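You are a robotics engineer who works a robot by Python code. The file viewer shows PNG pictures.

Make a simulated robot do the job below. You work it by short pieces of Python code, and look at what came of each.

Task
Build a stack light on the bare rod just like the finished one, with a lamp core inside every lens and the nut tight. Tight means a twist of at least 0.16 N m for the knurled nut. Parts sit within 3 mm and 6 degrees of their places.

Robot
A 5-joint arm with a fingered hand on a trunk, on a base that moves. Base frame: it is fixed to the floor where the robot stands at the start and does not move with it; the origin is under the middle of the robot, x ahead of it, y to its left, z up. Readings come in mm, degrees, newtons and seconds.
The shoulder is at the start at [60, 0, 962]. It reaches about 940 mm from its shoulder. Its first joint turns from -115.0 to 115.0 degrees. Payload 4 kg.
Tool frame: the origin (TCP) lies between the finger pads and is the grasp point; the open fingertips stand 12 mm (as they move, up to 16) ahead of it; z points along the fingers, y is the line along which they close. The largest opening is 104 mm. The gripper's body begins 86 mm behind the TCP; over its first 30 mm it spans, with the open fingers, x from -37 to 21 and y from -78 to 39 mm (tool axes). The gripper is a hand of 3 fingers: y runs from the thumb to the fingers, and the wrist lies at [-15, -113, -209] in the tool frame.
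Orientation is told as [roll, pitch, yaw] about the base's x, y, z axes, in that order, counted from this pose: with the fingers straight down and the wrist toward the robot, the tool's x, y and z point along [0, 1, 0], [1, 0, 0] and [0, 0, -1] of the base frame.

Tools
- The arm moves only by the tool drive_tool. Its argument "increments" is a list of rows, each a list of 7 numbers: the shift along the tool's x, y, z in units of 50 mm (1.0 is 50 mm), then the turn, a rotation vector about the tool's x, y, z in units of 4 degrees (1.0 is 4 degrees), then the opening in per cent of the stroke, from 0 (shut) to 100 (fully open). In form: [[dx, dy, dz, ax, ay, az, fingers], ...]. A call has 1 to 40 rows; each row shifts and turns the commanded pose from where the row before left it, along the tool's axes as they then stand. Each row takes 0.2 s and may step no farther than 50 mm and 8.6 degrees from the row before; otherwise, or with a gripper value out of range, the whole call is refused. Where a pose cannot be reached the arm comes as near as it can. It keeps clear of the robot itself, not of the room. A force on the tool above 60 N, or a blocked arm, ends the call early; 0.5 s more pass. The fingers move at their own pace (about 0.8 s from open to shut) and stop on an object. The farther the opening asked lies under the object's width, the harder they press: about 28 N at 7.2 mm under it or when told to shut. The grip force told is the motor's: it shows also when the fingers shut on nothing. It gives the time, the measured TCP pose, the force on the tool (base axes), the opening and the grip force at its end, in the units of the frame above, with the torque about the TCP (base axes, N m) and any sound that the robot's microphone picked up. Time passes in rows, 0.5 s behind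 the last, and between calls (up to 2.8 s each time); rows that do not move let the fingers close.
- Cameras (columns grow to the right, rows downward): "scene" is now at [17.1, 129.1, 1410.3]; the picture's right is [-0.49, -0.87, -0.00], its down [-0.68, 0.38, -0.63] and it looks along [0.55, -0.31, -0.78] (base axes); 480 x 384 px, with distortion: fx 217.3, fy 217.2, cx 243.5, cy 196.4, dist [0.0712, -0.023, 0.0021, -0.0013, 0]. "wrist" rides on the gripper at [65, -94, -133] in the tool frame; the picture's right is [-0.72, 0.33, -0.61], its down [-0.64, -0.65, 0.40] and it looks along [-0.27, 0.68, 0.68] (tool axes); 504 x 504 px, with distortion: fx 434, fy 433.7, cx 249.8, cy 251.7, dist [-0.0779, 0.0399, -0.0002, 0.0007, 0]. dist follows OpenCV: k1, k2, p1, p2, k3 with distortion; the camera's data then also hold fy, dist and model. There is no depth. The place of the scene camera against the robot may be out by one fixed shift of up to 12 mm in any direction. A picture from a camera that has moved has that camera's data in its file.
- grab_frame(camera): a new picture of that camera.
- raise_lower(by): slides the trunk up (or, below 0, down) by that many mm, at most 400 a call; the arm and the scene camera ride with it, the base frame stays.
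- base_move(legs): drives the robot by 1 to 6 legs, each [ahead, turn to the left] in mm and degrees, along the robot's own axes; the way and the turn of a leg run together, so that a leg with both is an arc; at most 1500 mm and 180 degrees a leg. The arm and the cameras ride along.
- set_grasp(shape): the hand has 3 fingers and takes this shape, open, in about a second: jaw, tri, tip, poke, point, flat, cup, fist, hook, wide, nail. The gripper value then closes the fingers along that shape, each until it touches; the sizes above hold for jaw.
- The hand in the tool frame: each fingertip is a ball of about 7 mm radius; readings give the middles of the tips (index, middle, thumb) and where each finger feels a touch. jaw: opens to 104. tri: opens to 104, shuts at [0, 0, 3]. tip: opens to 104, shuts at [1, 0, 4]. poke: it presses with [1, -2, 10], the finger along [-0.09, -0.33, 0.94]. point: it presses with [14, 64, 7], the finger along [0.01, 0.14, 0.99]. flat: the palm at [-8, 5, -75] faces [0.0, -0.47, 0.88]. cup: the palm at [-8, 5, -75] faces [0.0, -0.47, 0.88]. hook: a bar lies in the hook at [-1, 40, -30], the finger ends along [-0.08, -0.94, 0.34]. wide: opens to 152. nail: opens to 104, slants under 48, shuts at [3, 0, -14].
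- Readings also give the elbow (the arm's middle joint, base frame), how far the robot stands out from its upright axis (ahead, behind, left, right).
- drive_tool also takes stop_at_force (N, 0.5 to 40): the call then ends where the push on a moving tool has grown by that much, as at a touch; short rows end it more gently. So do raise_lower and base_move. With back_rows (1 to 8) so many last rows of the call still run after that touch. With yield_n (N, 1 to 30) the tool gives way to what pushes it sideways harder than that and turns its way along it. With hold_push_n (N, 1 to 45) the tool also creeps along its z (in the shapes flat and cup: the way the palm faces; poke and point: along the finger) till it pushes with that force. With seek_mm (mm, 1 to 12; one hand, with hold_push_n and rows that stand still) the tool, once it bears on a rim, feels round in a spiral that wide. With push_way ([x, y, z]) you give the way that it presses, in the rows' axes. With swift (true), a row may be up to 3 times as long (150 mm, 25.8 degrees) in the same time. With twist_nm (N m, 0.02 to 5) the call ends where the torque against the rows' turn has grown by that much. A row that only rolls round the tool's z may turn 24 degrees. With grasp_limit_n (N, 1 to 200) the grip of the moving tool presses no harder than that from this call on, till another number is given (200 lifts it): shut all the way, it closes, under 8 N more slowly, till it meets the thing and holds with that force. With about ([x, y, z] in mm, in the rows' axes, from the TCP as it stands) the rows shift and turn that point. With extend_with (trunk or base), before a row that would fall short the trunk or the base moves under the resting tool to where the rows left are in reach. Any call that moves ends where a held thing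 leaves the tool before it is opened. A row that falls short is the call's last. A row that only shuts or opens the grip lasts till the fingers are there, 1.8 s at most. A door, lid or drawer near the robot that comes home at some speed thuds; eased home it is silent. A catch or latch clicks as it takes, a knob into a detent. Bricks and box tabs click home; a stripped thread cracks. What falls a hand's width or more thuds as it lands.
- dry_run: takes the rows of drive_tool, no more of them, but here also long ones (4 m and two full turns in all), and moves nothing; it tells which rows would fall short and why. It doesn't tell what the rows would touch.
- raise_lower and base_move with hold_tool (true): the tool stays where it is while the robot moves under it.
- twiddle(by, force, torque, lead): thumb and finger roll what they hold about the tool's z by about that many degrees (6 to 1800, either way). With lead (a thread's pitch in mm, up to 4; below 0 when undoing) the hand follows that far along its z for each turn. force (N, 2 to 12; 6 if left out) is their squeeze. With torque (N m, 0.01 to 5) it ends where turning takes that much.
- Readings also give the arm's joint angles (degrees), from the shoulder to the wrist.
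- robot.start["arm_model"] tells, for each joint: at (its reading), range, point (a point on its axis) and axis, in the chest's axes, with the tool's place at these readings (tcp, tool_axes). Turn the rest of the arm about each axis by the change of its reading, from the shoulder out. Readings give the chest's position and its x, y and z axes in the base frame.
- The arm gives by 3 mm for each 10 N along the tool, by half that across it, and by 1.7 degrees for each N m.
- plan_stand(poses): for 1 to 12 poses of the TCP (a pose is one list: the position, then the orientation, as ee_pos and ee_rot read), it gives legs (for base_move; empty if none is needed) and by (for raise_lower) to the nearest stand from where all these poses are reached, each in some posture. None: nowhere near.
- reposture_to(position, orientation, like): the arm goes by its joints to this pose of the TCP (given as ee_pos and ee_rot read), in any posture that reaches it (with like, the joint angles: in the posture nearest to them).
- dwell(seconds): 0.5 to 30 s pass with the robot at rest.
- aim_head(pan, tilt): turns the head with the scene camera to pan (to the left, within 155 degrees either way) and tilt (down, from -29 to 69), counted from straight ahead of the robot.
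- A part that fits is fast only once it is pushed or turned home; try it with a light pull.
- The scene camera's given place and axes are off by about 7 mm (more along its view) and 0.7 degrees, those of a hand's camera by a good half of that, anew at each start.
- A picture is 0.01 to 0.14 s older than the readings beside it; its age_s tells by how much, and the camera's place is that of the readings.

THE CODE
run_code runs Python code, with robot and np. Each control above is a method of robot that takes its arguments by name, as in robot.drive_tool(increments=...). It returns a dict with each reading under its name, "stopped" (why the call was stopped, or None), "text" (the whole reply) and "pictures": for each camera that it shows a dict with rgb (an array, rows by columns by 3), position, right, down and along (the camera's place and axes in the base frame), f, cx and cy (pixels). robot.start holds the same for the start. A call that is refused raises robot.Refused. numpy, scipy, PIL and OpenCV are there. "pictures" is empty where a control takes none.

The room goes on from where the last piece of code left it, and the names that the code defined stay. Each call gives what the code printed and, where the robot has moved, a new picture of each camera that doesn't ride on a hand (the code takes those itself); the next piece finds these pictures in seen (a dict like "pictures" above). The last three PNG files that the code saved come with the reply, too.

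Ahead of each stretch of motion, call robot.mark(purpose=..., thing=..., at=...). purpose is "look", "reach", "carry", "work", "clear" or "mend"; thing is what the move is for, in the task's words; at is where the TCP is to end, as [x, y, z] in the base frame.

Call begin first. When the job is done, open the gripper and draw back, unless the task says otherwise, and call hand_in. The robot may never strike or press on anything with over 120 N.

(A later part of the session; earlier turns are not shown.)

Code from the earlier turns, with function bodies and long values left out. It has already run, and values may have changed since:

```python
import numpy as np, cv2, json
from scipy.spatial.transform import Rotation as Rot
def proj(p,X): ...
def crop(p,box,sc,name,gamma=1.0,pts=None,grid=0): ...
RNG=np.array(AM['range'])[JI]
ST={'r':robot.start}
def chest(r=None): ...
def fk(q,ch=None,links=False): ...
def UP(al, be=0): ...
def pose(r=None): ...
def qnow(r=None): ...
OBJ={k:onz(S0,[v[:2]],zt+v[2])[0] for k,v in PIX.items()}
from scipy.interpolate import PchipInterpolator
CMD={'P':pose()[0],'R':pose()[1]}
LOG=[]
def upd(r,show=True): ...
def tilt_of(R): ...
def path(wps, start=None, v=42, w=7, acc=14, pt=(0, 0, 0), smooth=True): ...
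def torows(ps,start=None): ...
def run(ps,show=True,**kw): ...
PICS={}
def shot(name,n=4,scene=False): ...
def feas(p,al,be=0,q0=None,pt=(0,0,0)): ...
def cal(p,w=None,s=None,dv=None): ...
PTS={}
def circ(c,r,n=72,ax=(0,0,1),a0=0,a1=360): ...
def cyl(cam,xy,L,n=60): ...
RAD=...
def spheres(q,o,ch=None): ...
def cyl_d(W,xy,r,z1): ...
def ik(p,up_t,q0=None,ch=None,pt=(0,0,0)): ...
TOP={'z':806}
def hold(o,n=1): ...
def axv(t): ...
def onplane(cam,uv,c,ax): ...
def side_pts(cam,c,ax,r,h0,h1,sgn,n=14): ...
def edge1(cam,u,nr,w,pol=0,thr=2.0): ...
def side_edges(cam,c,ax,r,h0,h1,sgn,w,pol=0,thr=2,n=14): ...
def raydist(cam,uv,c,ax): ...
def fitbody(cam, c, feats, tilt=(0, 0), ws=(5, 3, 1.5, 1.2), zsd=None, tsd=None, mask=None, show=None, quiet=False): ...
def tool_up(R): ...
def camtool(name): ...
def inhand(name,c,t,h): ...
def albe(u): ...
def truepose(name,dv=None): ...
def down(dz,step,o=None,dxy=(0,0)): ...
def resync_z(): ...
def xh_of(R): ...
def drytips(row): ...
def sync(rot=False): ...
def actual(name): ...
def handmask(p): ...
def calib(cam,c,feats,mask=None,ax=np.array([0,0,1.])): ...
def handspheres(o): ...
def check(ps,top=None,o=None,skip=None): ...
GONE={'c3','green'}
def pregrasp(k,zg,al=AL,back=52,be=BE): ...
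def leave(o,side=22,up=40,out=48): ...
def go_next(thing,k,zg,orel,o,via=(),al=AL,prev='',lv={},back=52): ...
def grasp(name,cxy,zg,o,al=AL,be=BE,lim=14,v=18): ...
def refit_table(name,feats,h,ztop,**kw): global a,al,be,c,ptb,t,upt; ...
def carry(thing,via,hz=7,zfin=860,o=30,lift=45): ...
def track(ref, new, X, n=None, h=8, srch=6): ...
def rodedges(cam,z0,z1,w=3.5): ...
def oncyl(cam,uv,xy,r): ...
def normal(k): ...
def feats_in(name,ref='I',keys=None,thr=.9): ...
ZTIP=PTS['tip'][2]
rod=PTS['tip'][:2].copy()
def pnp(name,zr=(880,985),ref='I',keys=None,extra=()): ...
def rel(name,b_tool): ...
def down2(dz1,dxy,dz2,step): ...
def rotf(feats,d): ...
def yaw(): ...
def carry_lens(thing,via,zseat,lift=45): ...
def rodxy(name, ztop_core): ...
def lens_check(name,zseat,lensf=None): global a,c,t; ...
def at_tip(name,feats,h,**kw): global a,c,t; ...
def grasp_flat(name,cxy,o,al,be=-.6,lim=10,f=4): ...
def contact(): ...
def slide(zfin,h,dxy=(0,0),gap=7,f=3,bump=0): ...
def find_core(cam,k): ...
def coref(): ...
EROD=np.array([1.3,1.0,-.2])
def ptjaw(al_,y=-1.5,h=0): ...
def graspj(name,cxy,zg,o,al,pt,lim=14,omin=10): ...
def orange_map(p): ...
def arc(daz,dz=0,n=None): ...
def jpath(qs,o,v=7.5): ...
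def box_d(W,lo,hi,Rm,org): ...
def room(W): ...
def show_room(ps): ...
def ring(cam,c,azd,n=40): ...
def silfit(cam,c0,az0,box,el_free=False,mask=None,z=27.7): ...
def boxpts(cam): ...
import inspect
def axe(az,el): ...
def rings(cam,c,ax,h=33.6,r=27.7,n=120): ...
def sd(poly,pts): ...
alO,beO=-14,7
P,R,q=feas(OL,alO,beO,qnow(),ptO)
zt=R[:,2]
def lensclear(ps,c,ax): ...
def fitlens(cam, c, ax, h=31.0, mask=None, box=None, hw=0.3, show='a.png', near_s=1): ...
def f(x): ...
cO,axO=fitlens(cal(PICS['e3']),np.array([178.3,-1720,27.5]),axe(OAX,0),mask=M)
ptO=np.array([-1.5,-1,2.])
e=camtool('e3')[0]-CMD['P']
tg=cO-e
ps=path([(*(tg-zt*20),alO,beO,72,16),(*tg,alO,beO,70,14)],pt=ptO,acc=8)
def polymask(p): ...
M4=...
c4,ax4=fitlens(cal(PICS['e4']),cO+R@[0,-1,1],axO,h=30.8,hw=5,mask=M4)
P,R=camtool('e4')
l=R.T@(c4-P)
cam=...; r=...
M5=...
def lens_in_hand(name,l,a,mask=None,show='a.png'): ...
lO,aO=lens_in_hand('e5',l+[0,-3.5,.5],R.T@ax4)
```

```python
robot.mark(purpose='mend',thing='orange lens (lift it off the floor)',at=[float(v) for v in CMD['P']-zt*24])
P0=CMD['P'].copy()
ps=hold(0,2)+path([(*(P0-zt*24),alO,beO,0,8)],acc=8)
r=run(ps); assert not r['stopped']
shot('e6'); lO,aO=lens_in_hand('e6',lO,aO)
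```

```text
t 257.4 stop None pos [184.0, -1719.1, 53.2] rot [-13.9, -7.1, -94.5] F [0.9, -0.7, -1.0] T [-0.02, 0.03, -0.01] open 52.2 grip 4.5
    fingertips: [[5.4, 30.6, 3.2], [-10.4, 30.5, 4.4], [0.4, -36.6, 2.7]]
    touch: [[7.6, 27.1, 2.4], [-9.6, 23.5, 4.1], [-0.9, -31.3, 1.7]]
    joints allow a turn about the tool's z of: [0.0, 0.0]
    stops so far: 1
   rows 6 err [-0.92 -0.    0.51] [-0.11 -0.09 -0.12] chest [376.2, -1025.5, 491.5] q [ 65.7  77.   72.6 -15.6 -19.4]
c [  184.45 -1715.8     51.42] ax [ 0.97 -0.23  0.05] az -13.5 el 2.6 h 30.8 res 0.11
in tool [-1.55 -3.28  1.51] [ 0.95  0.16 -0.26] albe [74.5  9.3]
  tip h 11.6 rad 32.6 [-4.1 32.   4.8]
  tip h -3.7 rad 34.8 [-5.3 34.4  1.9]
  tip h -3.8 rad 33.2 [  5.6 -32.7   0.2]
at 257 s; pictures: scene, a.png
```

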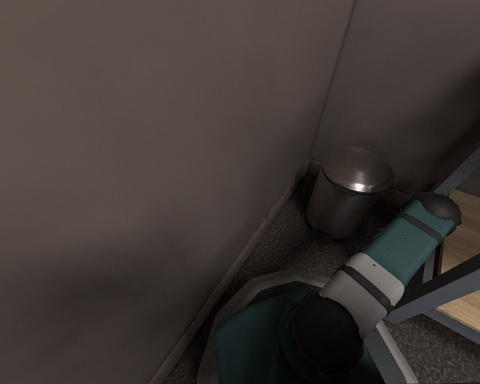

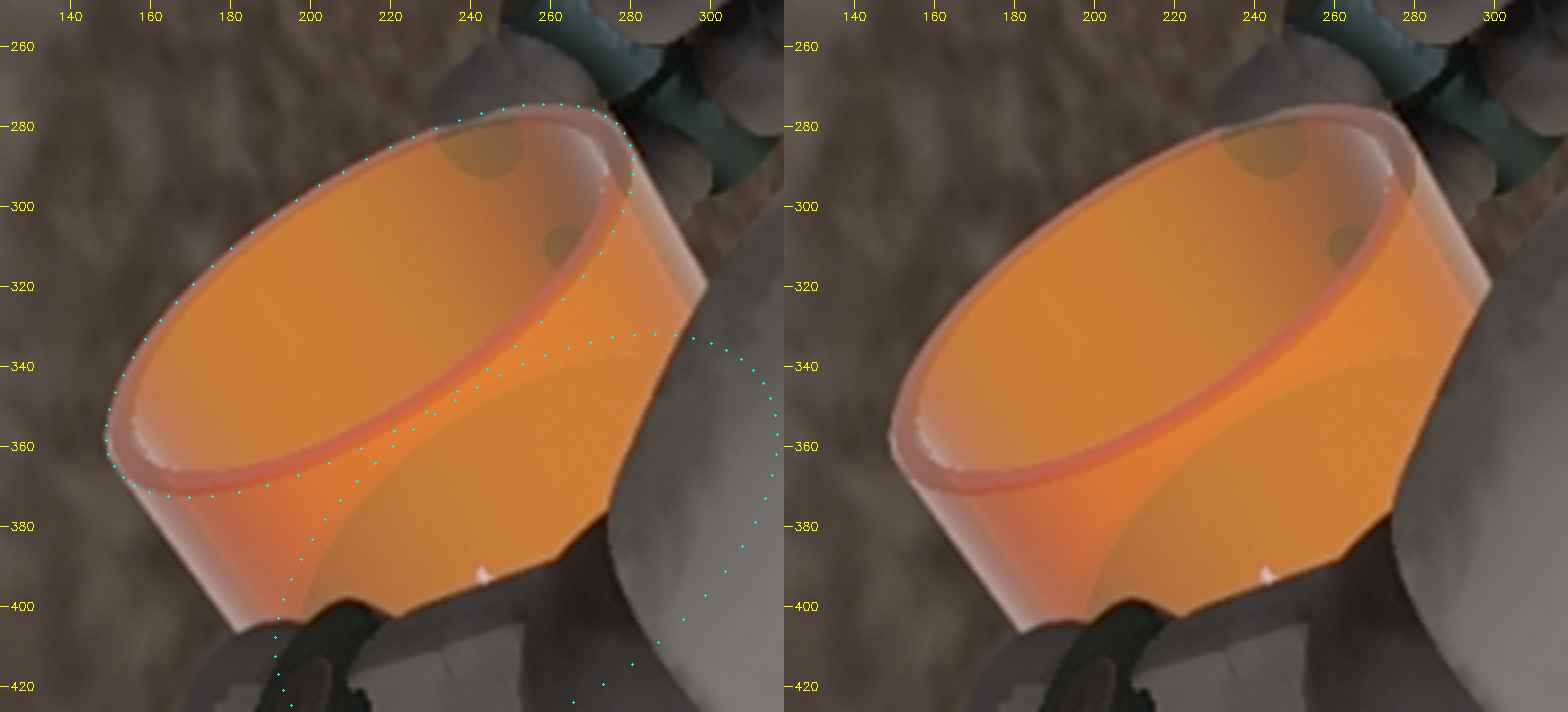

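```python
CMD['o']=0
qa=feas((222,-1660,140),-17,9,qnow())[2]; qb=feas((300,-1440,270),-8,8,qa)[2]; print(qa,qb)
qs=[qa,qb,[42,2,141,16,0],[12,-3,143,30,0]]
ps=jpath(qs,0,v=6)
print(len(ps))
q=None
for P,R,o in ps:
    q,e=ik(P,R.T@[0,0,1.],q); W=np.vstack([spheres(q,55),[*(P+R@lO),32]]); rm=room(W)
    print(P.round(0),np.round(tilt_of(R)),{k:int(v) for k,v in rm.items()})
print(robot.dry_run(increments=torows(ps))['text'][:600])
```

```text
Traceback (most recent call last):
  File "code124", line 2, in <module>
    qa=feas((222,-1660,140),-17,9,qnow())[2]; qb=feas((300,-1440,270),-8,8,qa)[2]; print(qa,qb)
                                                 ~~~~^^^^^^^^^^^^^^^^^^^^^^^^^
  File "code9", line 4, in feas
    if e>0.3: raise RuntimeError(f'IK miss {p} {al} {be} {e} {q}')
              ^^^^^^^^^^^^^^^^^^^^^^^^^^^^^^^^^^^^^^^^^^^^^^^^^^^^
RuntimeError: IK miss (300, -1440, 270) -8 8 15.75036146123086 [ 64.48  19.27 147.   -30.35 -11.22]
at 257 s; pictures: none, as the robot has not moved
```

```python
for r in LOG[-14:]: print(r['t'],r['ee_pos'],r['joint angles'],r['robot x, y, heading'])
qb=np.array([64,22,134,-8,-12.])
print(fk(qb)[0],fk(np.array([42,2,141,16,0.]))[0],fk(np.array([12,-3,143,30,0.]))[0])
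qs=[qa,qb,[42,2,141,16,-4],[12,-3,143,30,0]]
ps=jpath(qs,0,v=6)
print(len(ps))
q=None
for P,R,o in ps:
    q,e=ik(P,R.T@[0,0,1.],q); W=np.vstack([spheres(q,55),[*(P+R@lO),32]]); rm=room(W)
    print(P.round(0),np.round(tilt_of(R)),{k:int(v) for k,v in rm.items()})
print(robot.dry_run(increments=torows(ps))['text'][:600])
```

```text
210.0 [-562.4, -252.3, 169.7] [65.8, 76.8, 0.0, 95.7, 0.0, -69.7, -0.2] [-84.2, 218.9, -75.7]
214.5 [-70.8, -482.6, 171.2] [15.9, 76.6, 0.0, 95.7, 0.0, -69.4, 0.0] [-84.2, 218.9, -75.7]
217.9 [16.4, -105.8, 417.6] [-0.4, -3.1, 0.0, 143.0, 0.0, 30.1, 0.3] [-84.2, 218.9, -75.7]
223.0 [-49.4, -1064.2, 417.6] [-0.4, -2.9, 0.0, 142.9, 0.0, 30.1, 0.3] [-63.7, -721.7, -90.5]
233.6 [658.1, -959.9, 416.0] [-0.4, -3.0, 0.0, 143.0, 0.0, 30.0, 0.3] [319.5, -964.5, -1.8]
234.7 [658.1, -959.9, 416.0] [-0.4, -3.0, 0.0, 143.0, 0.0, 30.0, 0.3] [319.6, -964.5, -1.8]
238.7 [340.6, -1306.9, 416.5] [-0.4, -2.9, 0.0, 143.0, 0.0, 30.0, 0.4] [315.5, -968.1, -88.9]
241.9 [633.9, -1253.1, 416.5] [-0.4, -2.9, 0.0, 143.0, 0.0, 30.0, 0.3] [376.8, -1025.3, -44.4]
243.3 [633.3, -1253.1, 346.4] [-0.4, -3.0, 0.0, 143.0, 0.0, 30.0, 0.4] [376.7, -1025.2, -44.4]
247.9 [217.3, -1653.7, 132.4] [64.5, 59.3, 0.0, 102.4, 0.0, -34.2, -24.7] [376.7, -1025.2, -44.4]
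252.5 [188.8, -1714.0, 63.1] [65.4, 74.7, 0.0, 76.0, 0.0, -16.7, -19.6] [376.7, -1025.2, -44.4]
254.4 [178.0, -1721.6, 30.4] [66.0, 81.1, 0.0, 68.1, 0.0, -15.1, -19.7] [376.7, -1025.2, -44.4]
255.7 [178.0, -1721.8, 30.5] [66.0, 81.1, 0.0, 68.1, 0.0, -15.1, -19.7] [376.7, -1025.2, -44.4]
257.4 [184.0, -1719.1, 53.2] [65.7, 77.0, 0.0, 72.6, 0.0, -15.6, -19.4] [376.7, -1025.2, -44.4]
[  289.69 -1480.6    263.74] [  455.96 -1409.62   336.2 ] [  588.03 -1294.05   346.78]
22
[  188. -1716.    58.] [-15.   8.] {'rail': 13, 'leg': 59, 'top': 142, 'bin': 32, 'floor': 24, 'wall': 279}
[  196. -1708.    74.] [-16.   9.] {'rail': 22, 'leg': 63, 'top': 129, 'bin': 32, 'floor': 40, 'wall': 279}
[  208. -1691.   101.] [-17.  10.] {'rail': 32, 'leg': 68, 'top': 111, 'bin': 34, 'floor': 67, 'wall': 279}
[  219. -1669.   130.] [-17.   9.] {'rail': 26, 'leg': 72, 'top': 96, 'bin': 41, 'floor': 96, 'wall': 279}
[  228. -1642.   156.] [-16.   8.] {'rail': 32, 'leg': 75, 'top': 90, 'bin': 52, 'floor': 122, 'wall': 279}
[  240. -1611.   177.] [-15.   6.] {'rail': 42, 'leg': 78, 'top': 94, 'bin': 52, 'floor': 144, 'wall': 279}
[  251. -1580.   196.] [-13.   3.] {'rail': 53, 'leg': 81, 'top': 100, 'bin': 55, 'floor': 163, 'wall': 279}
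[  263. -1548.   215.] [-11.   0.] {'rail': 64, 'leg': 84, 'top': 98, 'bin': 61, 'floor': 181, 'wall': 279}
[  275. -1517.   233.] [-9. -3.] {'rail': 74, 'leg': 88, 'top': 102, 'bin': 69, 'floor': 200, 'wall': 279}
[  287. -1487.   256.] [-7. -5.] {'rail': 87, 'leg': 91, 'top': 117, 'bin': 79, 'floor': 222, 'wall': 279}
[  306. -1469.   282.] [-5. -7.] {'rail': 112, 'leg': 103, 'top': 135, 'bin': 78, 'floor': 249, 'wall': 279}
[  339. -1458.   300.] [-4. -9.] {'rail': 148, 'leg': 128, 'top': 154, 'bin': 65, 'floor': 267, 'wall': 279}
[  373. -1447.   314.] [ -3. -11.] {'rail': 184, 'leg': 155, 'top': 169, 'bin': 57, 'floor': 281, 'wall': 279}
[  407. -1433.   326.] [ -2. -13.] {'rail': 220, 'leg': 181, 'top': 185, 'bin': 59, 'floor': 292, 'wall': 265}
[  441. -1416.   334.] [ -2. -15.] {'rail': 253, 'leg': 206, 'top': 200, 'bin': 69, 'floor': 301, 'wall': 237}
[  474. -1396.   338.] [ -1. -18.] {'rail': 284, 'leg': 231, 'top': 213, 'bin': 84, 'floor': 305, 'wall': 210}
[  504. -1373.   341.] [ -1. -20.] {'rail': 313, 'leg': 254, 'top': 225, 'bin': 107, 'floor': 308, 'wall': 185}
[  531. -1350.   344.] [ -0. -23.] {'rail': 339, 'leg': 273, 'top': 236, 'bin': 134, 'floor': 311, 'wall': 162}
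[  555. -1327.   346.] [ -0. -25.] {'rail': 363, 'leg': 288, 'top': 244, 'bin': 164, 'floor': 313, 'wall': 142}
[  574. -1308.   347.] [ -0. -26.] {'rail': 384, 'leg': 299, 'top': 250, 'bin': 191, 'floor': 314, 'wall': 126}
[  585. -1297.   347.] [ -0. -27.] {'rail': 394, 'leg': 303, 'top': 253, 'bin': 207, 'floor': 314, 'wall': 117}
[  588. -1294.   347.] [  0. -27.] {'rail': 394, 'leg': 305, 'top': 254, 'bin': 212, 'floor': 314, 'wall': 115}
every row is in reach
fingertips at the last pose, as now bent (base frame): [[607.0, -1312.0, 329.0], [593.0, -1320.0, 330.0], [570.0, -1266.0, 361.0]]
at 257 s; pictures: scene
```

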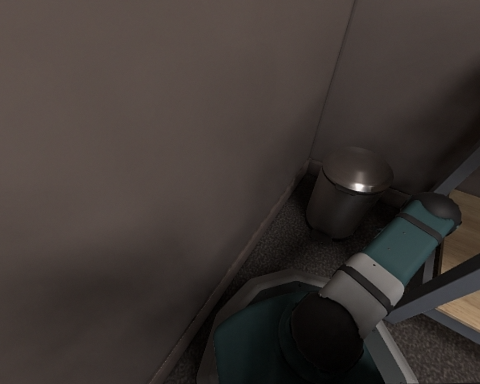

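```python
robot.mark(purpose='mend',thing='orange lens (bring it back to the table)',at=[float(v) for v in ps[-1][0]])
r=run(ps); assert not r['stopped']
shot('e7'); lO,aO=lens_in_hand('e7',lO,aO)
```

```text
t 262.3 stop None pos [586.7, -1295.0, 346.7] rot [0.0, 26.9, -56.5] F [0.2, 0.5, -0.6] T [-0.01, -0.04, 0.02] open 50.7 grip 5.2
    fingertips: [[5.4, 30.6, 3.2], [-10.4, 30.5, 4.4], [0.4, -36.6, 2.7]]
    touch: [[6.0, 27.2, 2.1], [-10.3, 23.4, 5.2], [-0.9, -31.1, 2.9]]
    joints allow a turn about the tool's z of: [0.0, 0.0]
    stops so far: 1
   rows 22 err [-1.33 -0.95 -0.08] [-0.09 -0.06 -0.12] chest [376.3, -1025.4, 491.5] q [ 12.3  -3.1 143.   30.   -0.2]
c [  585.82 -1291.7    348.25] ax [0.95 0.28 0.14] az 16.4 el 7.8 h 30.8 res 0.49
in tool [-1.6  -3.31  1.29] [ 0.95  0.2  -0.25] albe [74.9 11.5]
  tip h 12.9 rad 32.2 [-5.2 31.3  5.2]
  tip h -2.4 rad 35.0 [-6.5 34.3  2.5]
  tip h -5.1 rad 33.0 [  6.8 -32.3   0.1]
at 262 s; pictures: scene, a.png
```

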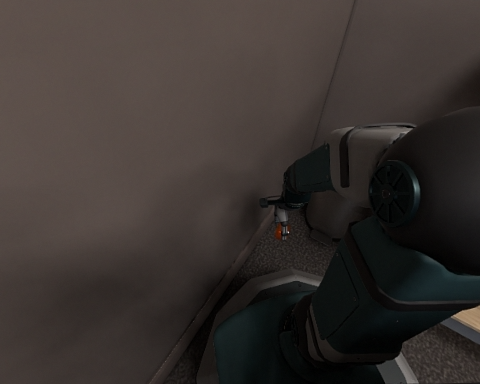

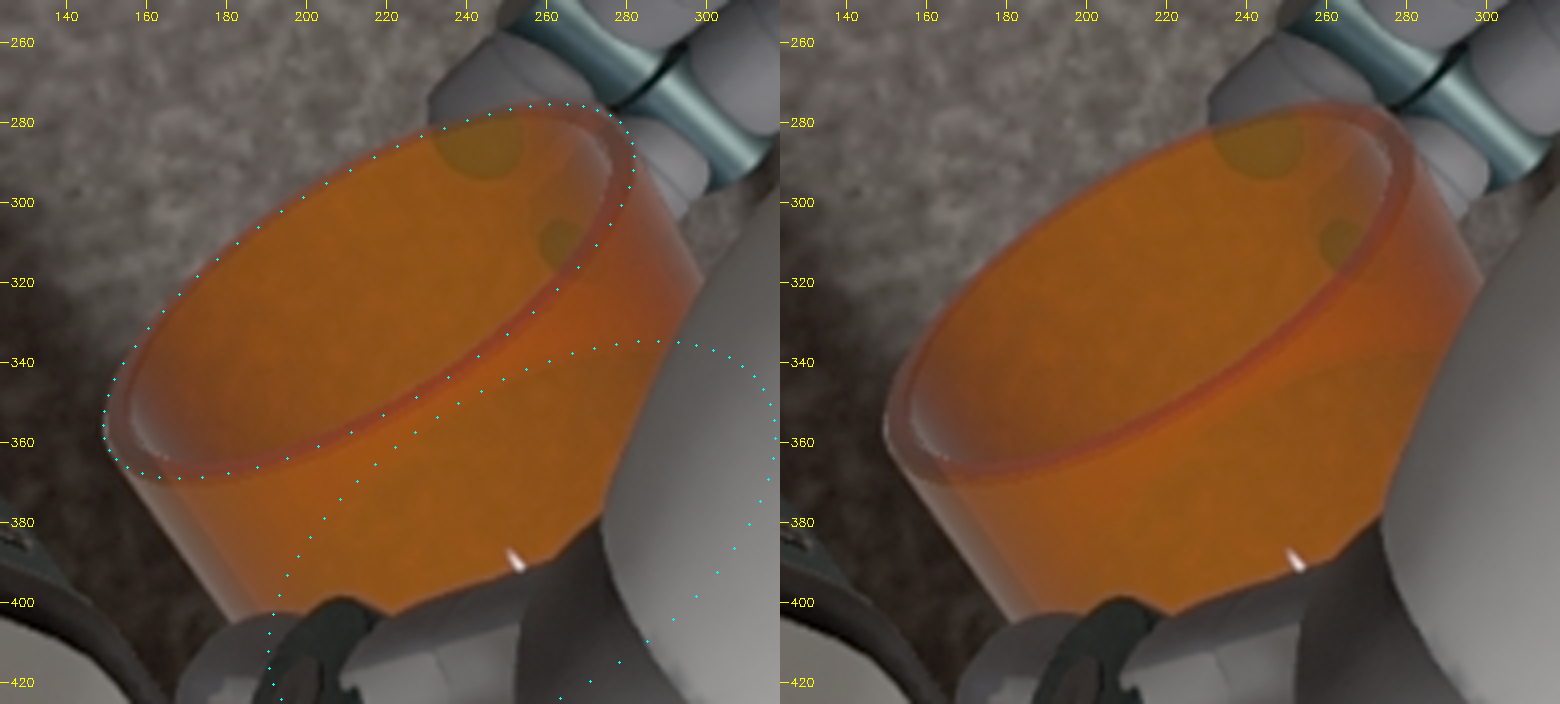

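```python
def simlegs(x,legs):
    x=np.array(x,float); out=[x.copy()]
    for d,t in legs:
        for i in range(40):
            h=np.radians(x[2]+t/80); x+= [d/40*np.cos(h),d/40*np.sin(h),t/40]; out.append(x.copy())
    return np.array(out)
legs=[[-60,28],[-110,0],[-500,-72.2],[-812,0]]
X=simlegs(ST['r']['robot x, y, heading'],legs); print(X[::40])
print('corner',np.linalg.norm(X[:,:2]-[330,-595],axis=1).min(), ST['r']['stands out'])
W=spheres(qnow(),55); cp,cR=chest(); Wl=(W[:,:3]-cp)@cR
m=[]
for x in X:
    h=np.radians(x[2]); Rz=np.array([[np.cos(h),-np.sin(h),0],[np.sin(h),np.cos(h),0],[0,0,1]]); Ww=np.c_[Wl@Rz.T+[x[0],x[1],962],W[:,3]]; m.append(room(Ww))
print({k:int(min(a[k] for a in m)) for k in m[0]})
h=np.radians(6.); chL=(np.array([-84,221,962.]),np.array([[np.cos(h),-np.sin(h),0],[np.sin(h),np.cos(h),0],[0,0,1]]))
for z in(1090,1000,896):
    q,e=ik(np.r_[rod[:2],z],aO,np.array([45,30,90,-30,80.]),chL,lO); P,R=fk(q,chL); print(z,q.round(0),round(e,2),R.round(2).tolist())
print(RNG)
```

```text
[[  376.7  -1025.2    -44.4 ]
 [  325.46  -995.14   -16.4 ]
 [  219.94  -964.08   -16.4 ]
 [  -64.71  -593.12   -88.6 ]
 [  -84.55   218.64   -88.6 ]]
corner 385.1425780305453 [415.0, 286.0, 326.0, 326.0]
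{'rail': 594, 'leg': 159, 'top': 104, 'bin': 441, 'floor': 790, 'wall': 42}
1090 [ 49.  15. 109. -30.  72.] 0.0 [[0.27, -0.07, 0.96], [0.17, -0.98, -0.12], [0.95, 0.2, -0.25]]
1000 [ 49.  24. 113. -43.  72.] 0.0 [[0.27, -0.07, 0.96], [0.17, -0.98, -0.12], [0.95, 0.2, -0.25]]
896 [ 49.  38. 114. -57.  72.] 0.0 [[0.27, -0.07, 0.96], [0.17, -0.98, -0.12], [0.95, 0.2, -0.25]]
[[-112.  112.]
 [ -18.  155.]
 [   2.  147.]
 [-115.  115.]
 [-172.  172.]]
at 262 s; pictures: none, as the robot has not moved
```

```python
robot.mark(purpose='mend',thing='orange lens (bring it back to the table)',at=[250.,185.,817.])
for by in(400,70):
    r=robot.raise_lower(by=by); upd(r,False); print(r['stopped'],r['chest position'],r['opening']); assert not r['stopped'] and r['opening']>45
r=robot.base_move(legs=[[-60,27.3],[-110,0],[-500,-71]]); upd(r); print(r['robot x, y, heading'])
```

```text
None [376.3, -1026.1, 889.7] 50.1
None [377.6, -1025.4, 962.4] 50.1
t 274.9 stop None pos [-95.6, -933.0, 816.3] rot [0.0, 27.0, -100.4] F [0.2, 0.4, -0.5] T [0.01, -0.01, -0.02] open 49.9 grip 5.1
    fingertips: [[6.1, 31.8, 4.2], [-10.4, 30.5, 4.4], [0.4, -36.6, 2.7]]
    touch: [[6.0, 27.3, 2.3], [-9.7, 24.8, 4.8], [-1.1, -30.0, 1.8]]
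    stops so far: 1
    cut short: leg 3
[-62.1, -593.6, -88.3]
at 275 s; pictures: scene
```

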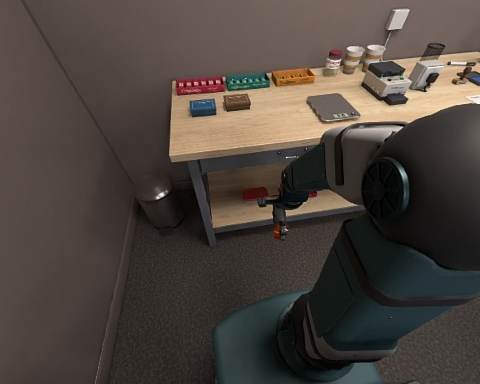

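```python
print(r['text'])
```

```text
t: 274.9
ee_pos: [-95.6, -933.0, 816.3]
ee_rot: [0.0, 27.0, -100.4]
force: [0.2, 0.4, -0.5]
torque: [0.01, -0.01, -0.02]
opening: 49.9
finger_force: 5.1
shape: jaw
fingertips: [[6.1, 31.8, 4.2], [-10.4, 30.5, 4.4], [0.4, -36.6, 2.7]]
touch: [[6.0, 27.3, 2.3], [-9.7, 24.8, 4.8], [-1.1, -30.0, 1.8]]
joint angles: [12.2, -2.9, 0.0, 143.1, 0.0, 29.9, -0.1]
elbow: [-62.6, -671.3, 1302.5]
trunk travel left (down, up): [-475.0, 515.0]
robot x, y, heading: [-62.1, -593.6, -88.3]
stands out: [415.0, 286.0, 326.0, 326.0]
chest position: [-63.0, -592.2, 962.8]
chest axes: [[0.0306, -0.9995, -0.0001], [0.9995, 0.0306, -0.0001], [0.0001, -0.0001, 1.0]]
head pan, tilt: [-15.1, 50.0]
stops so far: 1
cut short: leg 3
at 275 s; pictures: none, as the robot has not moved
```

```python
r=robot.base_move(legs=[[-815,0],[0,92.5]]); upd(r); print(r['robot x, y, heading'])
assert not r['stopped']
r=robot.aim_head(pan=-36,tilt=51); upd(r,False)
CMD['P'],CMD['R']=pose(); print(sync(True)); print(chest())
shot('e8',scene=True); 
crop(PICS['e8'],(0,0,504,504),2,'a.png',.7,grid=50)
```

```text
t 283.1 stop None pos [254.5, 208.1, 816.1] rot [0.1, 27.0, -6.3] F [0.4, -0.4, -1.0] T [-0.02, 0.01, -0.02] open 49.6 grip 5.2
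    fingertips: [[6.1, 31.8, 4.2], [-10.4, 30.5, 4.4], [0.4, -36.6, 2.7]]
    touch: [[6.3, 26.4, 1.5], [-10.5, 25.5, 4.9], [-0.8, -30.4, 2.3]]
    stops so far: 1
[-89.5, 218.9, 5.9]
[-0.7   0.19  0.34]
(array([-87.9, 218.4, 961.7]), array([[ 1. , -0.1, -0. ],
       [ 0.1,  1. ,  0. ],
       [-0. , -0. ,  1. ]]))
at 284 s; pictures: scene, a.png
```

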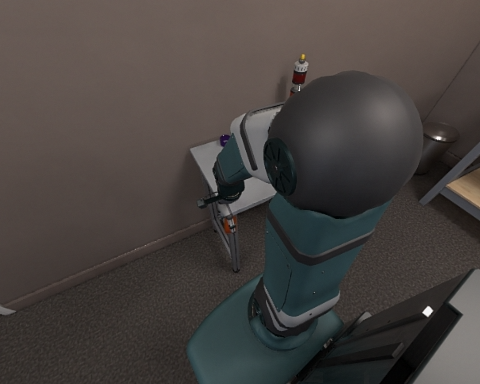

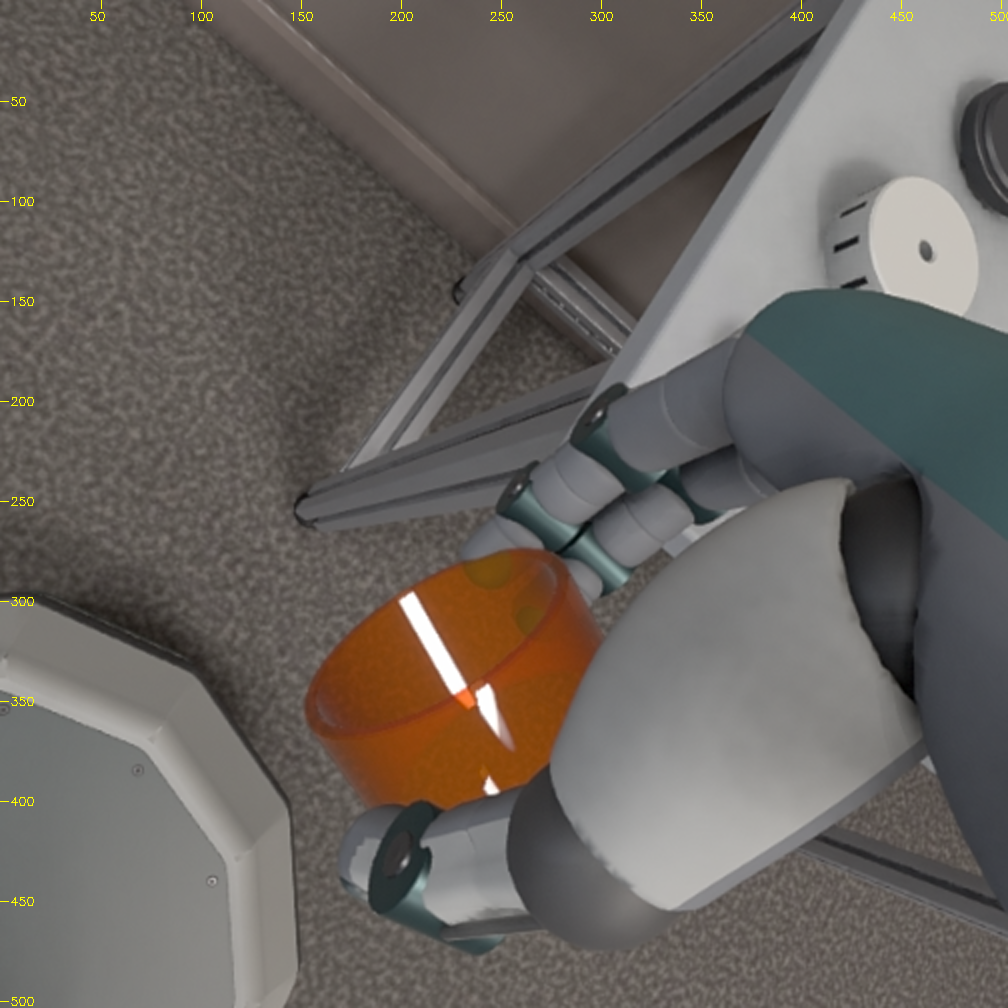

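```python
src=inspect.getsource(fitlens).replace("g=cv2.GaussianBlur(im[...,0],(0,0),.7)","g=cv2.GaussianBlur(CH(im),(0,0),.7)")
exec(src)
CH=lambda im: (im[...,0]-im[...,2])/(im.sum(2)+30)*255
lO,aO=lens_in_hand('e8',lO,aO)
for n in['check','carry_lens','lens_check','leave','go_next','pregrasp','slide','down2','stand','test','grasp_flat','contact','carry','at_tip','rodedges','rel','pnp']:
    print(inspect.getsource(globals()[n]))
print(GONE,TOP,RAD)
```

```text
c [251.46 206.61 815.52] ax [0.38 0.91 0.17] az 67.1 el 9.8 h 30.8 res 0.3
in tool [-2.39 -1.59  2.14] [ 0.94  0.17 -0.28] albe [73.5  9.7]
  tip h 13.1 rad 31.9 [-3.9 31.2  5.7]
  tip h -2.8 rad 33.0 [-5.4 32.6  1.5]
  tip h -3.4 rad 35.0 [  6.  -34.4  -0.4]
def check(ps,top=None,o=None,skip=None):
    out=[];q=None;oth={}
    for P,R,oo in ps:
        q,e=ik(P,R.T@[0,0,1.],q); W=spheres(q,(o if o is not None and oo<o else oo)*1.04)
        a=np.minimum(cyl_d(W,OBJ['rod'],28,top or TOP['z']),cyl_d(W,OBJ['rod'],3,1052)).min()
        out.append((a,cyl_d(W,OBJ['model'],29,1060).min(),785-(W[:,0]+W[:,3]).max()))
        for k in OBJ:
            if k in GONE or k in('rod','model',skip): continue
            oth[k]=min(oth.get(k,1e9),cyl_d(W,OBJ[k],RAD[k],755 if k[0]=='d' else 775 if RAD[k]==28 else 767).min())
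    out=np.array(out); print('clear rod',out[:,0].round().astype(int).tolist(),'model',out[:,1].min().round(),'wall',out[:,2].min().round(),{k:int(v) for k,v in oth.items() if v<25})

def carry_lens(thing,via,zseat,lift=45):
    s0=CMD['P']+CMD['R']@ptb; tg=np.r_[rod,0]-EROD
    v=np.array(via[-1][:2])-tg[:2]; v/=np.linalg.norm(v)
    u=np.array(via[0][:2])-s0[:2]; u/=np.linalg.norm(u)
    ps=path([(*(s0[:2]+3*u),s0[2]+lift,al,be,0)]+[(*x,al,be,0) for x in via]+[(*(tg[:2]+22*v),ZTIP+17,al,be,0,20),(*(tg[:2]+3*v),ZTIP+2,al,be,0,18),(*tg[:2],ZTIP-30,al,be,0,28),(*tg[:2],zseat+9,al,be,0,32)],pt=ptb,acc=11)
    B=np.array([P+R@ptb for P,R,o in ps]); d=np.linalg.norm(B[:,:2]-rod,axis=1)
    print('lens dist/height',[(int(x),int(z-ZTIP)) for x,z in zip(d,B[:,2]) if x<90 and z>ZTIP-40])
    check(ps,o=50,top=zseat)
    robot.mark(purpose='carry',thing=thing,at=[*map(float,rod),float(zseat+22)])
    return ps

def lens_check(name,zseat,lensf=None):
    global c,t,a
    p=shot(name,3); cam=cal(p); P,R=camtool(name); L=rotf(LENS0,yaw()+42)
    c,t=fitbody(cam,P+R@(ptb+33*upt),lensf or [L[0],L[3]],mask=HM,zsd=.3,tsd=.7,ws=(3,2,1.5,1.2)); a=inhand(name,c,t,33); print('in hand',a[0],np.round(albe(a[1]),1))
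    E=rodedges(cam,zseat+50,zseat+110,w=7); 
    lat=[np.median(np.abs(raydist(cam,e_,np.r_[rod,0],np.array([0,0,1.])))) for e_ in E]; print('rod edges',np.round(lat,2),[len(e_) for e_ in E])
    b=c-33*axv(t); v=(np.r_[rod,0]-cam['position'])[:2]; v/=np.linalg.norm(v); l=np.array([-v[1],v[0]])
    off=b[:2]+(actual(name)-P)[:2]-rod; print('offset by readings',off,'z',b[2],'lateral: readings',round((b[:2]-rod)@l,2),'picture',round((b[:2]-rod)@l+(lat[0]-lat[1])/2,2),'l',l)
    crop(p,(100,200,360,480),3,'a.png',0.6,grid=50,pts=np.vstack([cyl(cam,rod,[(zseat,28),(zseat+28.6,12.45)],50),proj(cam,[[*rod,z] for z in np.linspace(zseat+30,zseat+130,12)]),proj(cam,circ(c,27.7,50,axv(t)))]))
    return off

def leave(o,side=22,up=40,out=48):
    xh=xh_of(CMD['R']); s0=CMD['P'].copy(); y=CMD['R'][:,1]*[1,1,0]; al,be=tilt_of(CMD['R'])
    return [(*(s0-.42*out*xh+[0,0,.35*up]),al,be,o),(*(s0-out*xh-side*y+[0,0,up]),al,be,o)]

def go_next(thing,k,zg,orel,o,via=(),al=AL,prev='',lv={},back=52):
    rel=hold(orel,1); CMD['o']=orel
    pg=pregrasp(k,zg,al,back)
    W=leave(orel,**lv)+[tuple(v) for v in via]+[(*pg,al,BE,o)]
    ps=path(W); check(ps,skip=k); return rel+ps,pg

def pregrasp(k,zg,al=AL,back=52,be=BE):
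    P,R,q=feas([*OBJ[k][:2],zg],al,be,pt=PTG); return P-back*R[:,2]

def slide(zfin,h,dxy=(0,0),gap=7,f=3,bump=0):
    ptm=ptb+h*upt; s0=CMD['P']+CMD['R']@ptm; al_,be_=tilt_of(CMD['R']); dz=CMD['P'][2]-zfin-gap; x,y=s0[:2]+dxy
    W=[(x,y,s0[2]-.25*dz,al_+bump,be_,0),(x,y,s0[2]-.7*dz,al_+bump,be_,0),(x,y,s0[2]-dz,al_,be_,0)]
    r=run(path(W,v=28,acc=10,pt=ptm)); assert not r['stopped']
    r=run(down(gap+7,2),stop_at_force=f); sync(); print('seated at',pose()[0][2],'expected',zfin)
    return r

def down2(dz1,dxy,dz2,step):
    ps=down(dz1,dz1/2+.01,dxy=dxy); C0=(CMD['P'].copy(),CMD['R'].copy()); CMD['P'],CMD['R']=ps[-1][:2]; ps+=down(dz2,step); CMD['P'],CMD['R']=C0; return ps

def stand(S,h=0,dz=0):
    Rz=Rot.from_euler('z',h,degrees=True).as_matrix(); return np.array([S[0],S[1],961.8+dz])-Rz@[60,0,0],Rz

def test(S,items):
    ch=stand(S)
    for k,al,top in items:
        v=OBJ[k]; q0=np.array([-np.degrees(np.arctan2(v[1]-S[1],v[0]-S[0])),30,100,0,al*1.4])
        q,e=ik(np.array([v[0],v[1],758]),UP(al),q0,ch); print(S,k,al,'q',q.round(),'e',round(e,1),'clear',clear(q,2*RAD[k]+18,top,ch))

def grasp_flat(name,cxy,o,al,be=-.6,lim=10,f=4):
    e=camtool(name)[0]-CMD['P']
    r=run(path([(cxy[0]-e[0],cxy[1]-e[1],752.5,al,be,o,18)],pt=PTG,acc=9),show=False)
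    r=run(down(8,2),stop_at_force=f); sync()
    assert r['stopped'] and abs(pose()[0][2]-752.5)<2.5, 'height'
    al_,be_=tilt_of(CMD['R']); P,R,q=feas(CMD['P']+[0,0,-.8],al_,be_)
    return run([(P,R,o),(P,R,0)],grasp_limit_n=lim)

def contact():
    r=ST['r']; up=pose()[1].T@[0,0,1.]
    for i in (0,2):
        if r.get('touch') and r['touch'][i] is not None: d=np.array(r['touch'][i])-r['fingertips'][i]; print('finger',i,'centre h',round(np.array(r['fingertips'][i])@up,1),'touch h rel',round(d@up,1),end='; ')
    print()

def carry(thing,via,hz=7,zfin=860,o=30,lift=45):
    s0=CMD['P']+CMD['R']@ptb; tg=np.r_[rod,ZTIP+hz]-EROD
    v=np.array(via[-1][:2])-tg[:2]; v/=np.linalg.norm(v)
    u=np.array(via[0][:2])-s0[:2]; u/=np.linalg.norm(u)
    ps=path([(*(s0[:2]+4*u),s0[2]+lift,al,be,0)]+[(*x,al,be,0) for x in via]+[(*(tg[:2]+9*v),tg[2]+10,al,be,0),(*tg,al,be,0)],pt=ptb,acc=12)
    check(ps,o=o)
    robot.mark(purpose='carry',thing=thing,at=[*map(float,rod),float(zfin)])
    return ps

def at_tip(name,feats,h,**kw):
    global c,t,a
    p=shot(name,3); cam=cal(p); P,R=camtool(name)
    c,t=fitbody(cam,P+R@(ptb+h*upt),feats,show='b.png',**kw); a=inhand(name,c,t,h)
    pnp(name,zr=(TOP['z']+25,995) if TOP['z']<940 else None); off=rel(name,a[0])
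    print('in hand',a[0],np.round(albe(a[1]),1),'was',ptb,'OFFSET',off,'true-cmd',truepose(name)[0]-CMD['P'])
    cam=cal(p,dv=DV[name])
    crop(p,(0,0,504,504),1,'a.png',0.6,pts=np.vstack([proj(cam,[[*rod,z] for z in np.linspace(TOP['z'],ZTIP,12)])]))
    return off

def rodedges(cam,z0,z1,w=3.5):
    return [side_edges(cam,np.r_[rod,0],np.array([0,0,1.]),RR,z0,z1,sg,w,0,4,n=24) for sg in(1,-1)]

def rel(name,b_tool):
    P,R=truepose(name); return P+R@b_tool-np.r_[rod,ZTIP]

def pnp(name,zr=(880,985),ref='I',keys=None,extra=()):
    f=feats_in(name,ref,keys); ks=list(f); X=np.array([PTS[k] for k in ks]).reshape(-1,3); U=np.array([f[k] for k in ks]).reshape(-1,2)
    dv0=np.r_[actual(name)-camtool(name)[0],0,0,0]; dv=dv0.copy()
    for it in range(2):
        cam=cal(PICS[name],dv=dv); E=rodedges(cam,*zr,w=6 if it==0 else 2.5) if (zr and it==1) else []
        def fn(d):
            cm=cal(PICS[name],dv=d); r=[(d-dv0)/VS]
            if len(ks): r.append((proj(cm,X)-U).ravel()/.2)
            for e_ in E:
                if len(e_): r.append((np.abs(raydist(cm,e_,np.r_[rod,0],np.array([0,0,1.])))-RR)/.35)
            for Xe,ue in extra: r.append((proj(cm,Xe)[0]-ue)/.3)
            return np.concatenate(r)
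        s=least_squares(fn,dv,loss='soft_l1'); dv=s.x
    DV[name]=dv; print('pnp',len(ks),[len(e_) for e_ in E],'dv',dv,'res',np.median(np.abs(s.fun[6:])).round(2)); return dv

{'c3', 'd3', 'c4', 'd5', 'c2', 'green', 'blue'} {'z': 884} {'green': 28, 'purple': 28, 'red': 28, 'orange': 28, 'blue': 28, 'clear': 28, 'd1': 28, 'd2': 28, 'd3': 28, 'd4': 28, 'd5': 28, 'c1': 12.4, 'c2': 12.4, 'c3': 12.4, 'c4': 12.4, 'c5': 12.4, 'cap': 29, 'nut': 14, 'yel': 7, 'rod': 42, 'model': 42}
at 284 s; pictures: a.png
```

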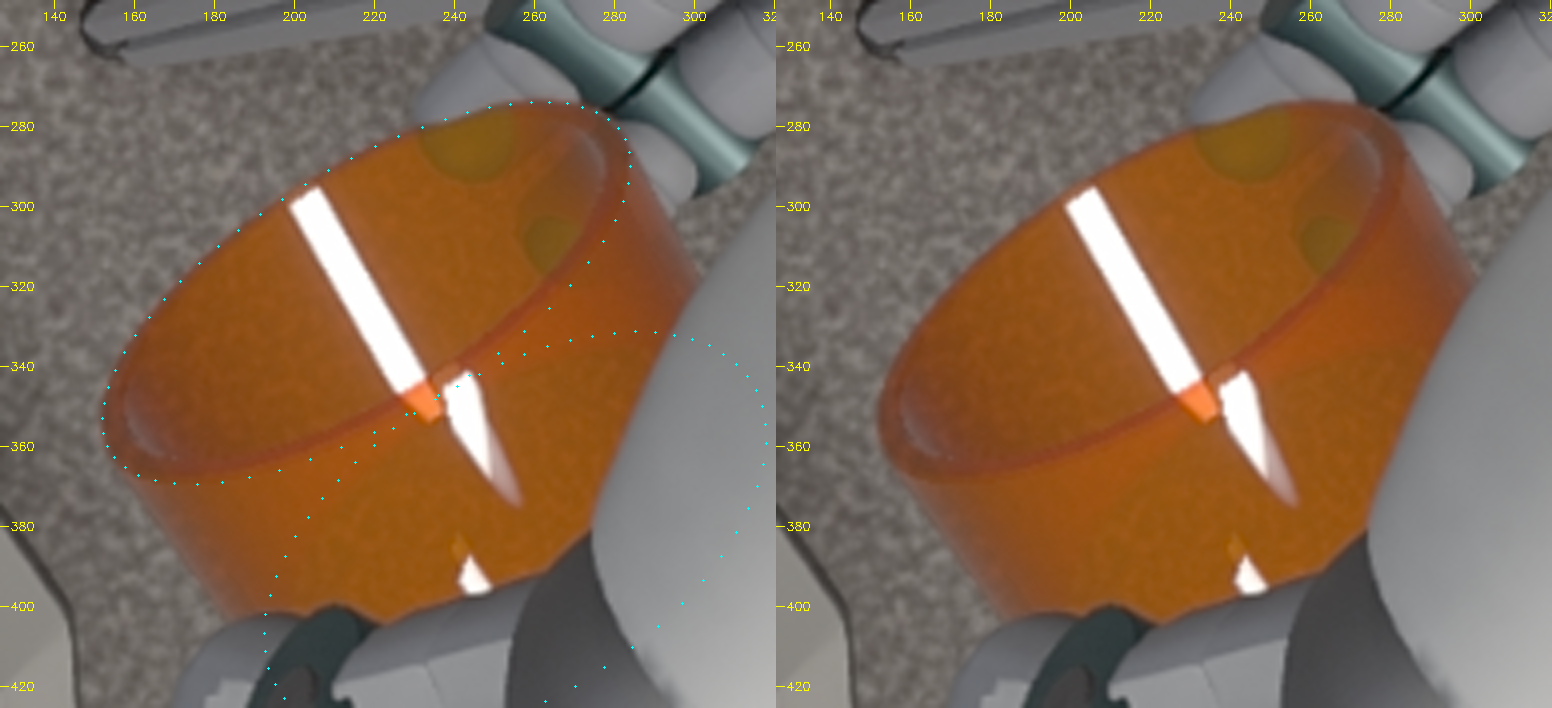

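```python
cam=cal(PICS['e8']); print(PTS.get('cap'),OBJ['cap'])
pts=np.vstack([proj(cam,circ(np.r_[OBJ['cap'][:2],z],r_,50)) for z,r_ in((767,28),(767,3.8),(742,28))]+[proj(cam,circ(np.r_[OBJ['d1'][:2],750],28,50))])
crop(cam,(380,20,504,180),6,'a.png',.8,grid=20,pts=pts)
GONE|={'orange'}
lO=np.array([-2.1,-2.4,1.8]); al,be=73.6,9.6; upt=UP(al,be); ptb=lO-15.4*upt
tg=np.r_[rod,0]-EROD
q1=feas((tg[0]-95,tg[1]+95,ZTIP-2),al-6,be,np.array([44,15,109,-30,72.]),ptb)[2]
q2=feas((tg[0]-25,tg[1]+25,ZTIP+20),al,be,q1,ptb)[2]
print(q1,q2)
qm=np.array([26,-6,138,5,32.])
print(fk(qm)[0])
```

```text
[471.88 113.54 762.36] [470.52 113.63 767.  ]
[ 48.21  -4.61 132.88 -26.76  68.5 ] [ 48.69   9.91 115.65 -28.56  72.37]
[390.56 103.25 906.49]
at 284 s; pictures: a.png
```

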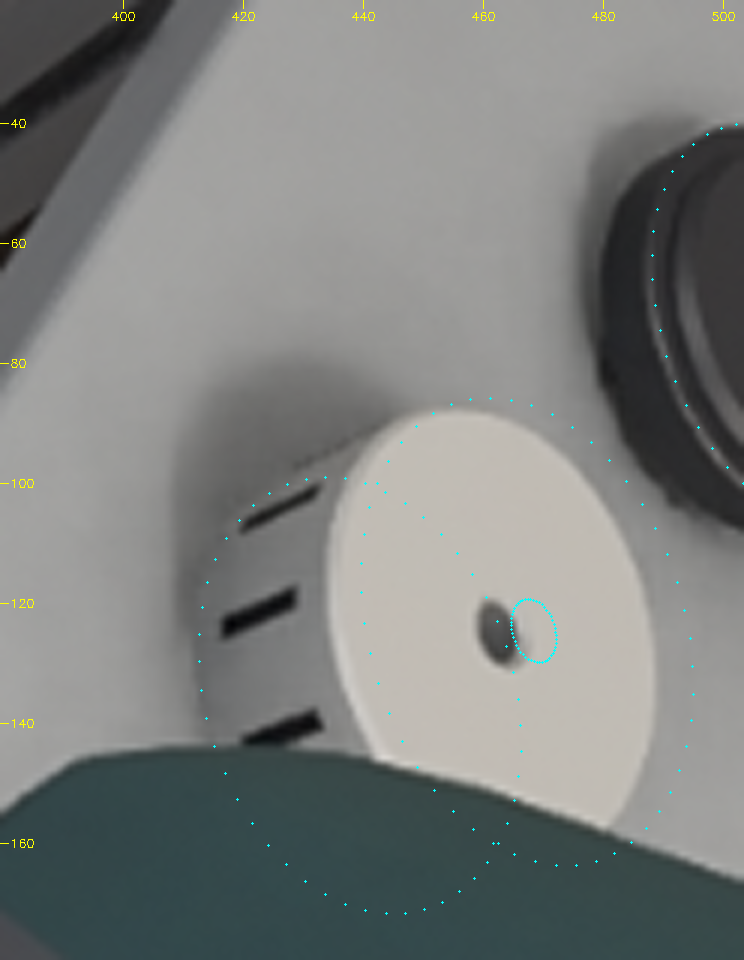

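```python
v=np.array([-.707,.707]); qs=[qm,q1,q2]; q=q2
for p in[(*(tg[:2]+3*v),ZTIP+4),(*tg[:2],ZTIP-28),(*tg[:2],980),(*tg[:2],940),(*tg[:2],910),(*tg[:2],894)]:
    q=feas(p,al,be,q,ptb)[2]; qs.append(q)
ps=jpath(qs,0,v=6.5)
B=np.array([P+R@ptb for P,R,o in ps]); d=np.linalg.norm(B[:,:2]-rod,axis=1)
print(len(ps),[(int(x),int(z-ZTIP)) for x,z in zip(d,B[:,2])])
def check(ps,top=None,o=None,skip=None):
    out=[];q=qnow();oth={}
    for P,R,oo in ps:
        q,e=ik(P,R.T@[0,0,1.],q); W=spheres(q,(o if o is not None and oo<o else oo)*1.04)
        a=np.minimum(cyl_d(W,OBJ['rod'],28,top or TOP['z']),cyl_d(W,OBJ['rod'],3,1052)).min()
        out.append((a,cyl_d(W,OBJ['model'],29,1060).min(),770-(W[:,0]+W[:,3]).max()))
        for k in OBJ:
            if k in GONE or k in('rod','model',skip): continue
            oth[k]=min(oth.get(k,1e9),cyl_d(W,OBJ[k],RAD[k],755 if k[0]=='d' else 775 if RAD[k]==28 else 767).min())
    out=np.array(out); print('clear rod',out[:,0].round().astype(int).tolist(),'model',out[:,1].min().round(),'wall',out[:,2].min().round(),{k:int(v) for k,v in oth.items() if v<25})
check(ps,o=52,top=879)
print(robot.dry_run(increments=torows(ps))['text'][:300])
```

```text
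31 [(467, -236), (462, -234), (453, -230), (441, -224), (426, -217), (411, -209), (395, -199), (379, -190), (362, -179), (344, -168), (326, -157), (307, -145), (287, -133), (267, -121), (246, -108), (226, -95), (206, -80), (187, -65), (169, -49), (153, -31), (139, -9), (110, 12), (71, 21), (31, 19), (3, 0), (1, -38), (1, -78), (1, -112), (1, -136), (1, -151), (1, -156)]
clear rod [377, 372, 364, 352, 339, 324, 306, 289, 271, 254, 238, 223, 209, 197, 181, 165, 148, 135, 122, 109, 101, 82, 54, 33, 22, 18, 18, 18, 18, 18, 18] model 193.0 wall 265.0 {}
every row is in reach
fingertips at the last pose, as now bent (base frame): [[495.0, -239.0, 922.0], [490.0, -240.0, 906.0], [496.0, -173.0, 906.0]]
at 284 s; pictures: scene
```

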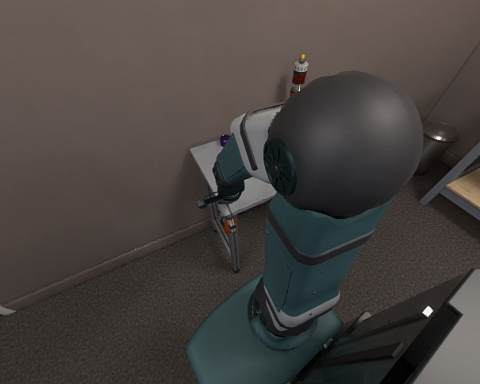

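```python
def jpath2(qs,o,vfun,w=7,acc=11,pt=(0,0,0),os=None):
    q0,_=ik(CMD['P'],CMD['R'].T@[0,0,1.],qnow()); W=np.array([q0]+[np.array(q,float) for q in qs])
    s=np.r_[0,np.cumsum(np.maximum(np.abs(np.diff(W,axis=0)).max(1),1e-3))]; f=PchipInterpolator(s,W); ss=np.linspace(0,s[-1],700); PR=[fk(f(x)) for x in ss]
    dl=np.array([max(np.linalg.norm(b[0]-a[0]),np.degrees(Rot.from_matrix(a[1].T@b[1]).magnitude())*42/w)+1e-7 for a,b in zip(PR,PR[1:])])
    vl=np.array([vfun(P+R@np.array(pt,float)) for P,R in PR],float); vl[0]=vl[-1]=acc/2
    for i in range(1,700): vl[i]=min(vl[i],np.sqrt(vl[i-1]**2+2*acc*dl[i-1]))
    for i in range(698,-1,-1): vl[i]=min(vl[i],np.sqrt(vl[i+1]**2+2*acc*dl[i]))
    T=np.r_[0,np.cumsum(dl/(.5*(vl[1:]+vl[:-1])))]; n=int(np.ceil(T[-1]))
    out=[]
    for t_ in np.linspace(0,T[-1],n+1)[1:]:
        x=np.interp(t_,T,ss); out.append((*fk(f(x)),o if os is None else float(np.interp(x,s,[CMD['o']]+list(os)))))
    return out
qs[2]=feas((tg[0]-25,tg[1]+25,ZTIP+23),al,be,q1,ptb)[2]
ps=jpath2(qs,0,lambda p:20 if np.linalg.norm(p-np.r_[rod,ZTIP+8])<32 else 30 if np.linalg.norm(p[:2]-rod)<10 else 42,pt=ptb)
B=np.array([P+R@ptb for P,R,o in ps]); d=np.linalg.norm(B[:,:2]-rod,axis=1)
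print(len(ps),[(int(x),int(z-ZTIP)) for x,z in zip(d,B[:,2]) if x<120])
robot.mark(purpose='carry',thing='orange lens',at=[*map(float,rod),894.])
r=run(ps); assert not r['stopped']
p=shot('e9'); cam=cal(p)
crop(p,(0,0,504,504),2,'a.png',.7,grid=50,pts=np.vstack([cyl(cam,rod,[(878.6,28),(882,24),(907,12.45)],50),proj(cam,[[*rod,z] for z in np.linspace(910,1050,12)])]))
```

```text
30 [(108, 14), (68, 24), (38, 23), (17, 19), (4, 6), (1, -13), (1, -34), (1, -63), (1, -93), (1, -123), (1, -145), (1, -156)]
t 290.8 stop None pos [489.7, -208.3, 912.4] rot [73.6, -9.5, -93.7] F [0.5, -0.2, 0.6] T [-0.03, -0.01, 0.0] open 49.4 grip 4.5
    fingertips: [[5.9, 29.7, 4.5], [-10.7, 28.0, 3.5], [0.3, -37.4, 3.1]]
    touch: [[5.8, 26.2, 1.5], [-10.2, 24.2, 4.9], [-1.5, -30.0, 1.3]]
    joints allow a turn about the tool's z of: [0.0, 0.0]
    stops so far: 1
   rows 30 err [-1.11  0.36  0.11] [ 0.1  -0.01 -0.07] chest [-88.0, 218.3, 961.7] q [ 48.9  34.5 114.  -51.5  72.4]
at 291 s; pictures: scene, a.png
```

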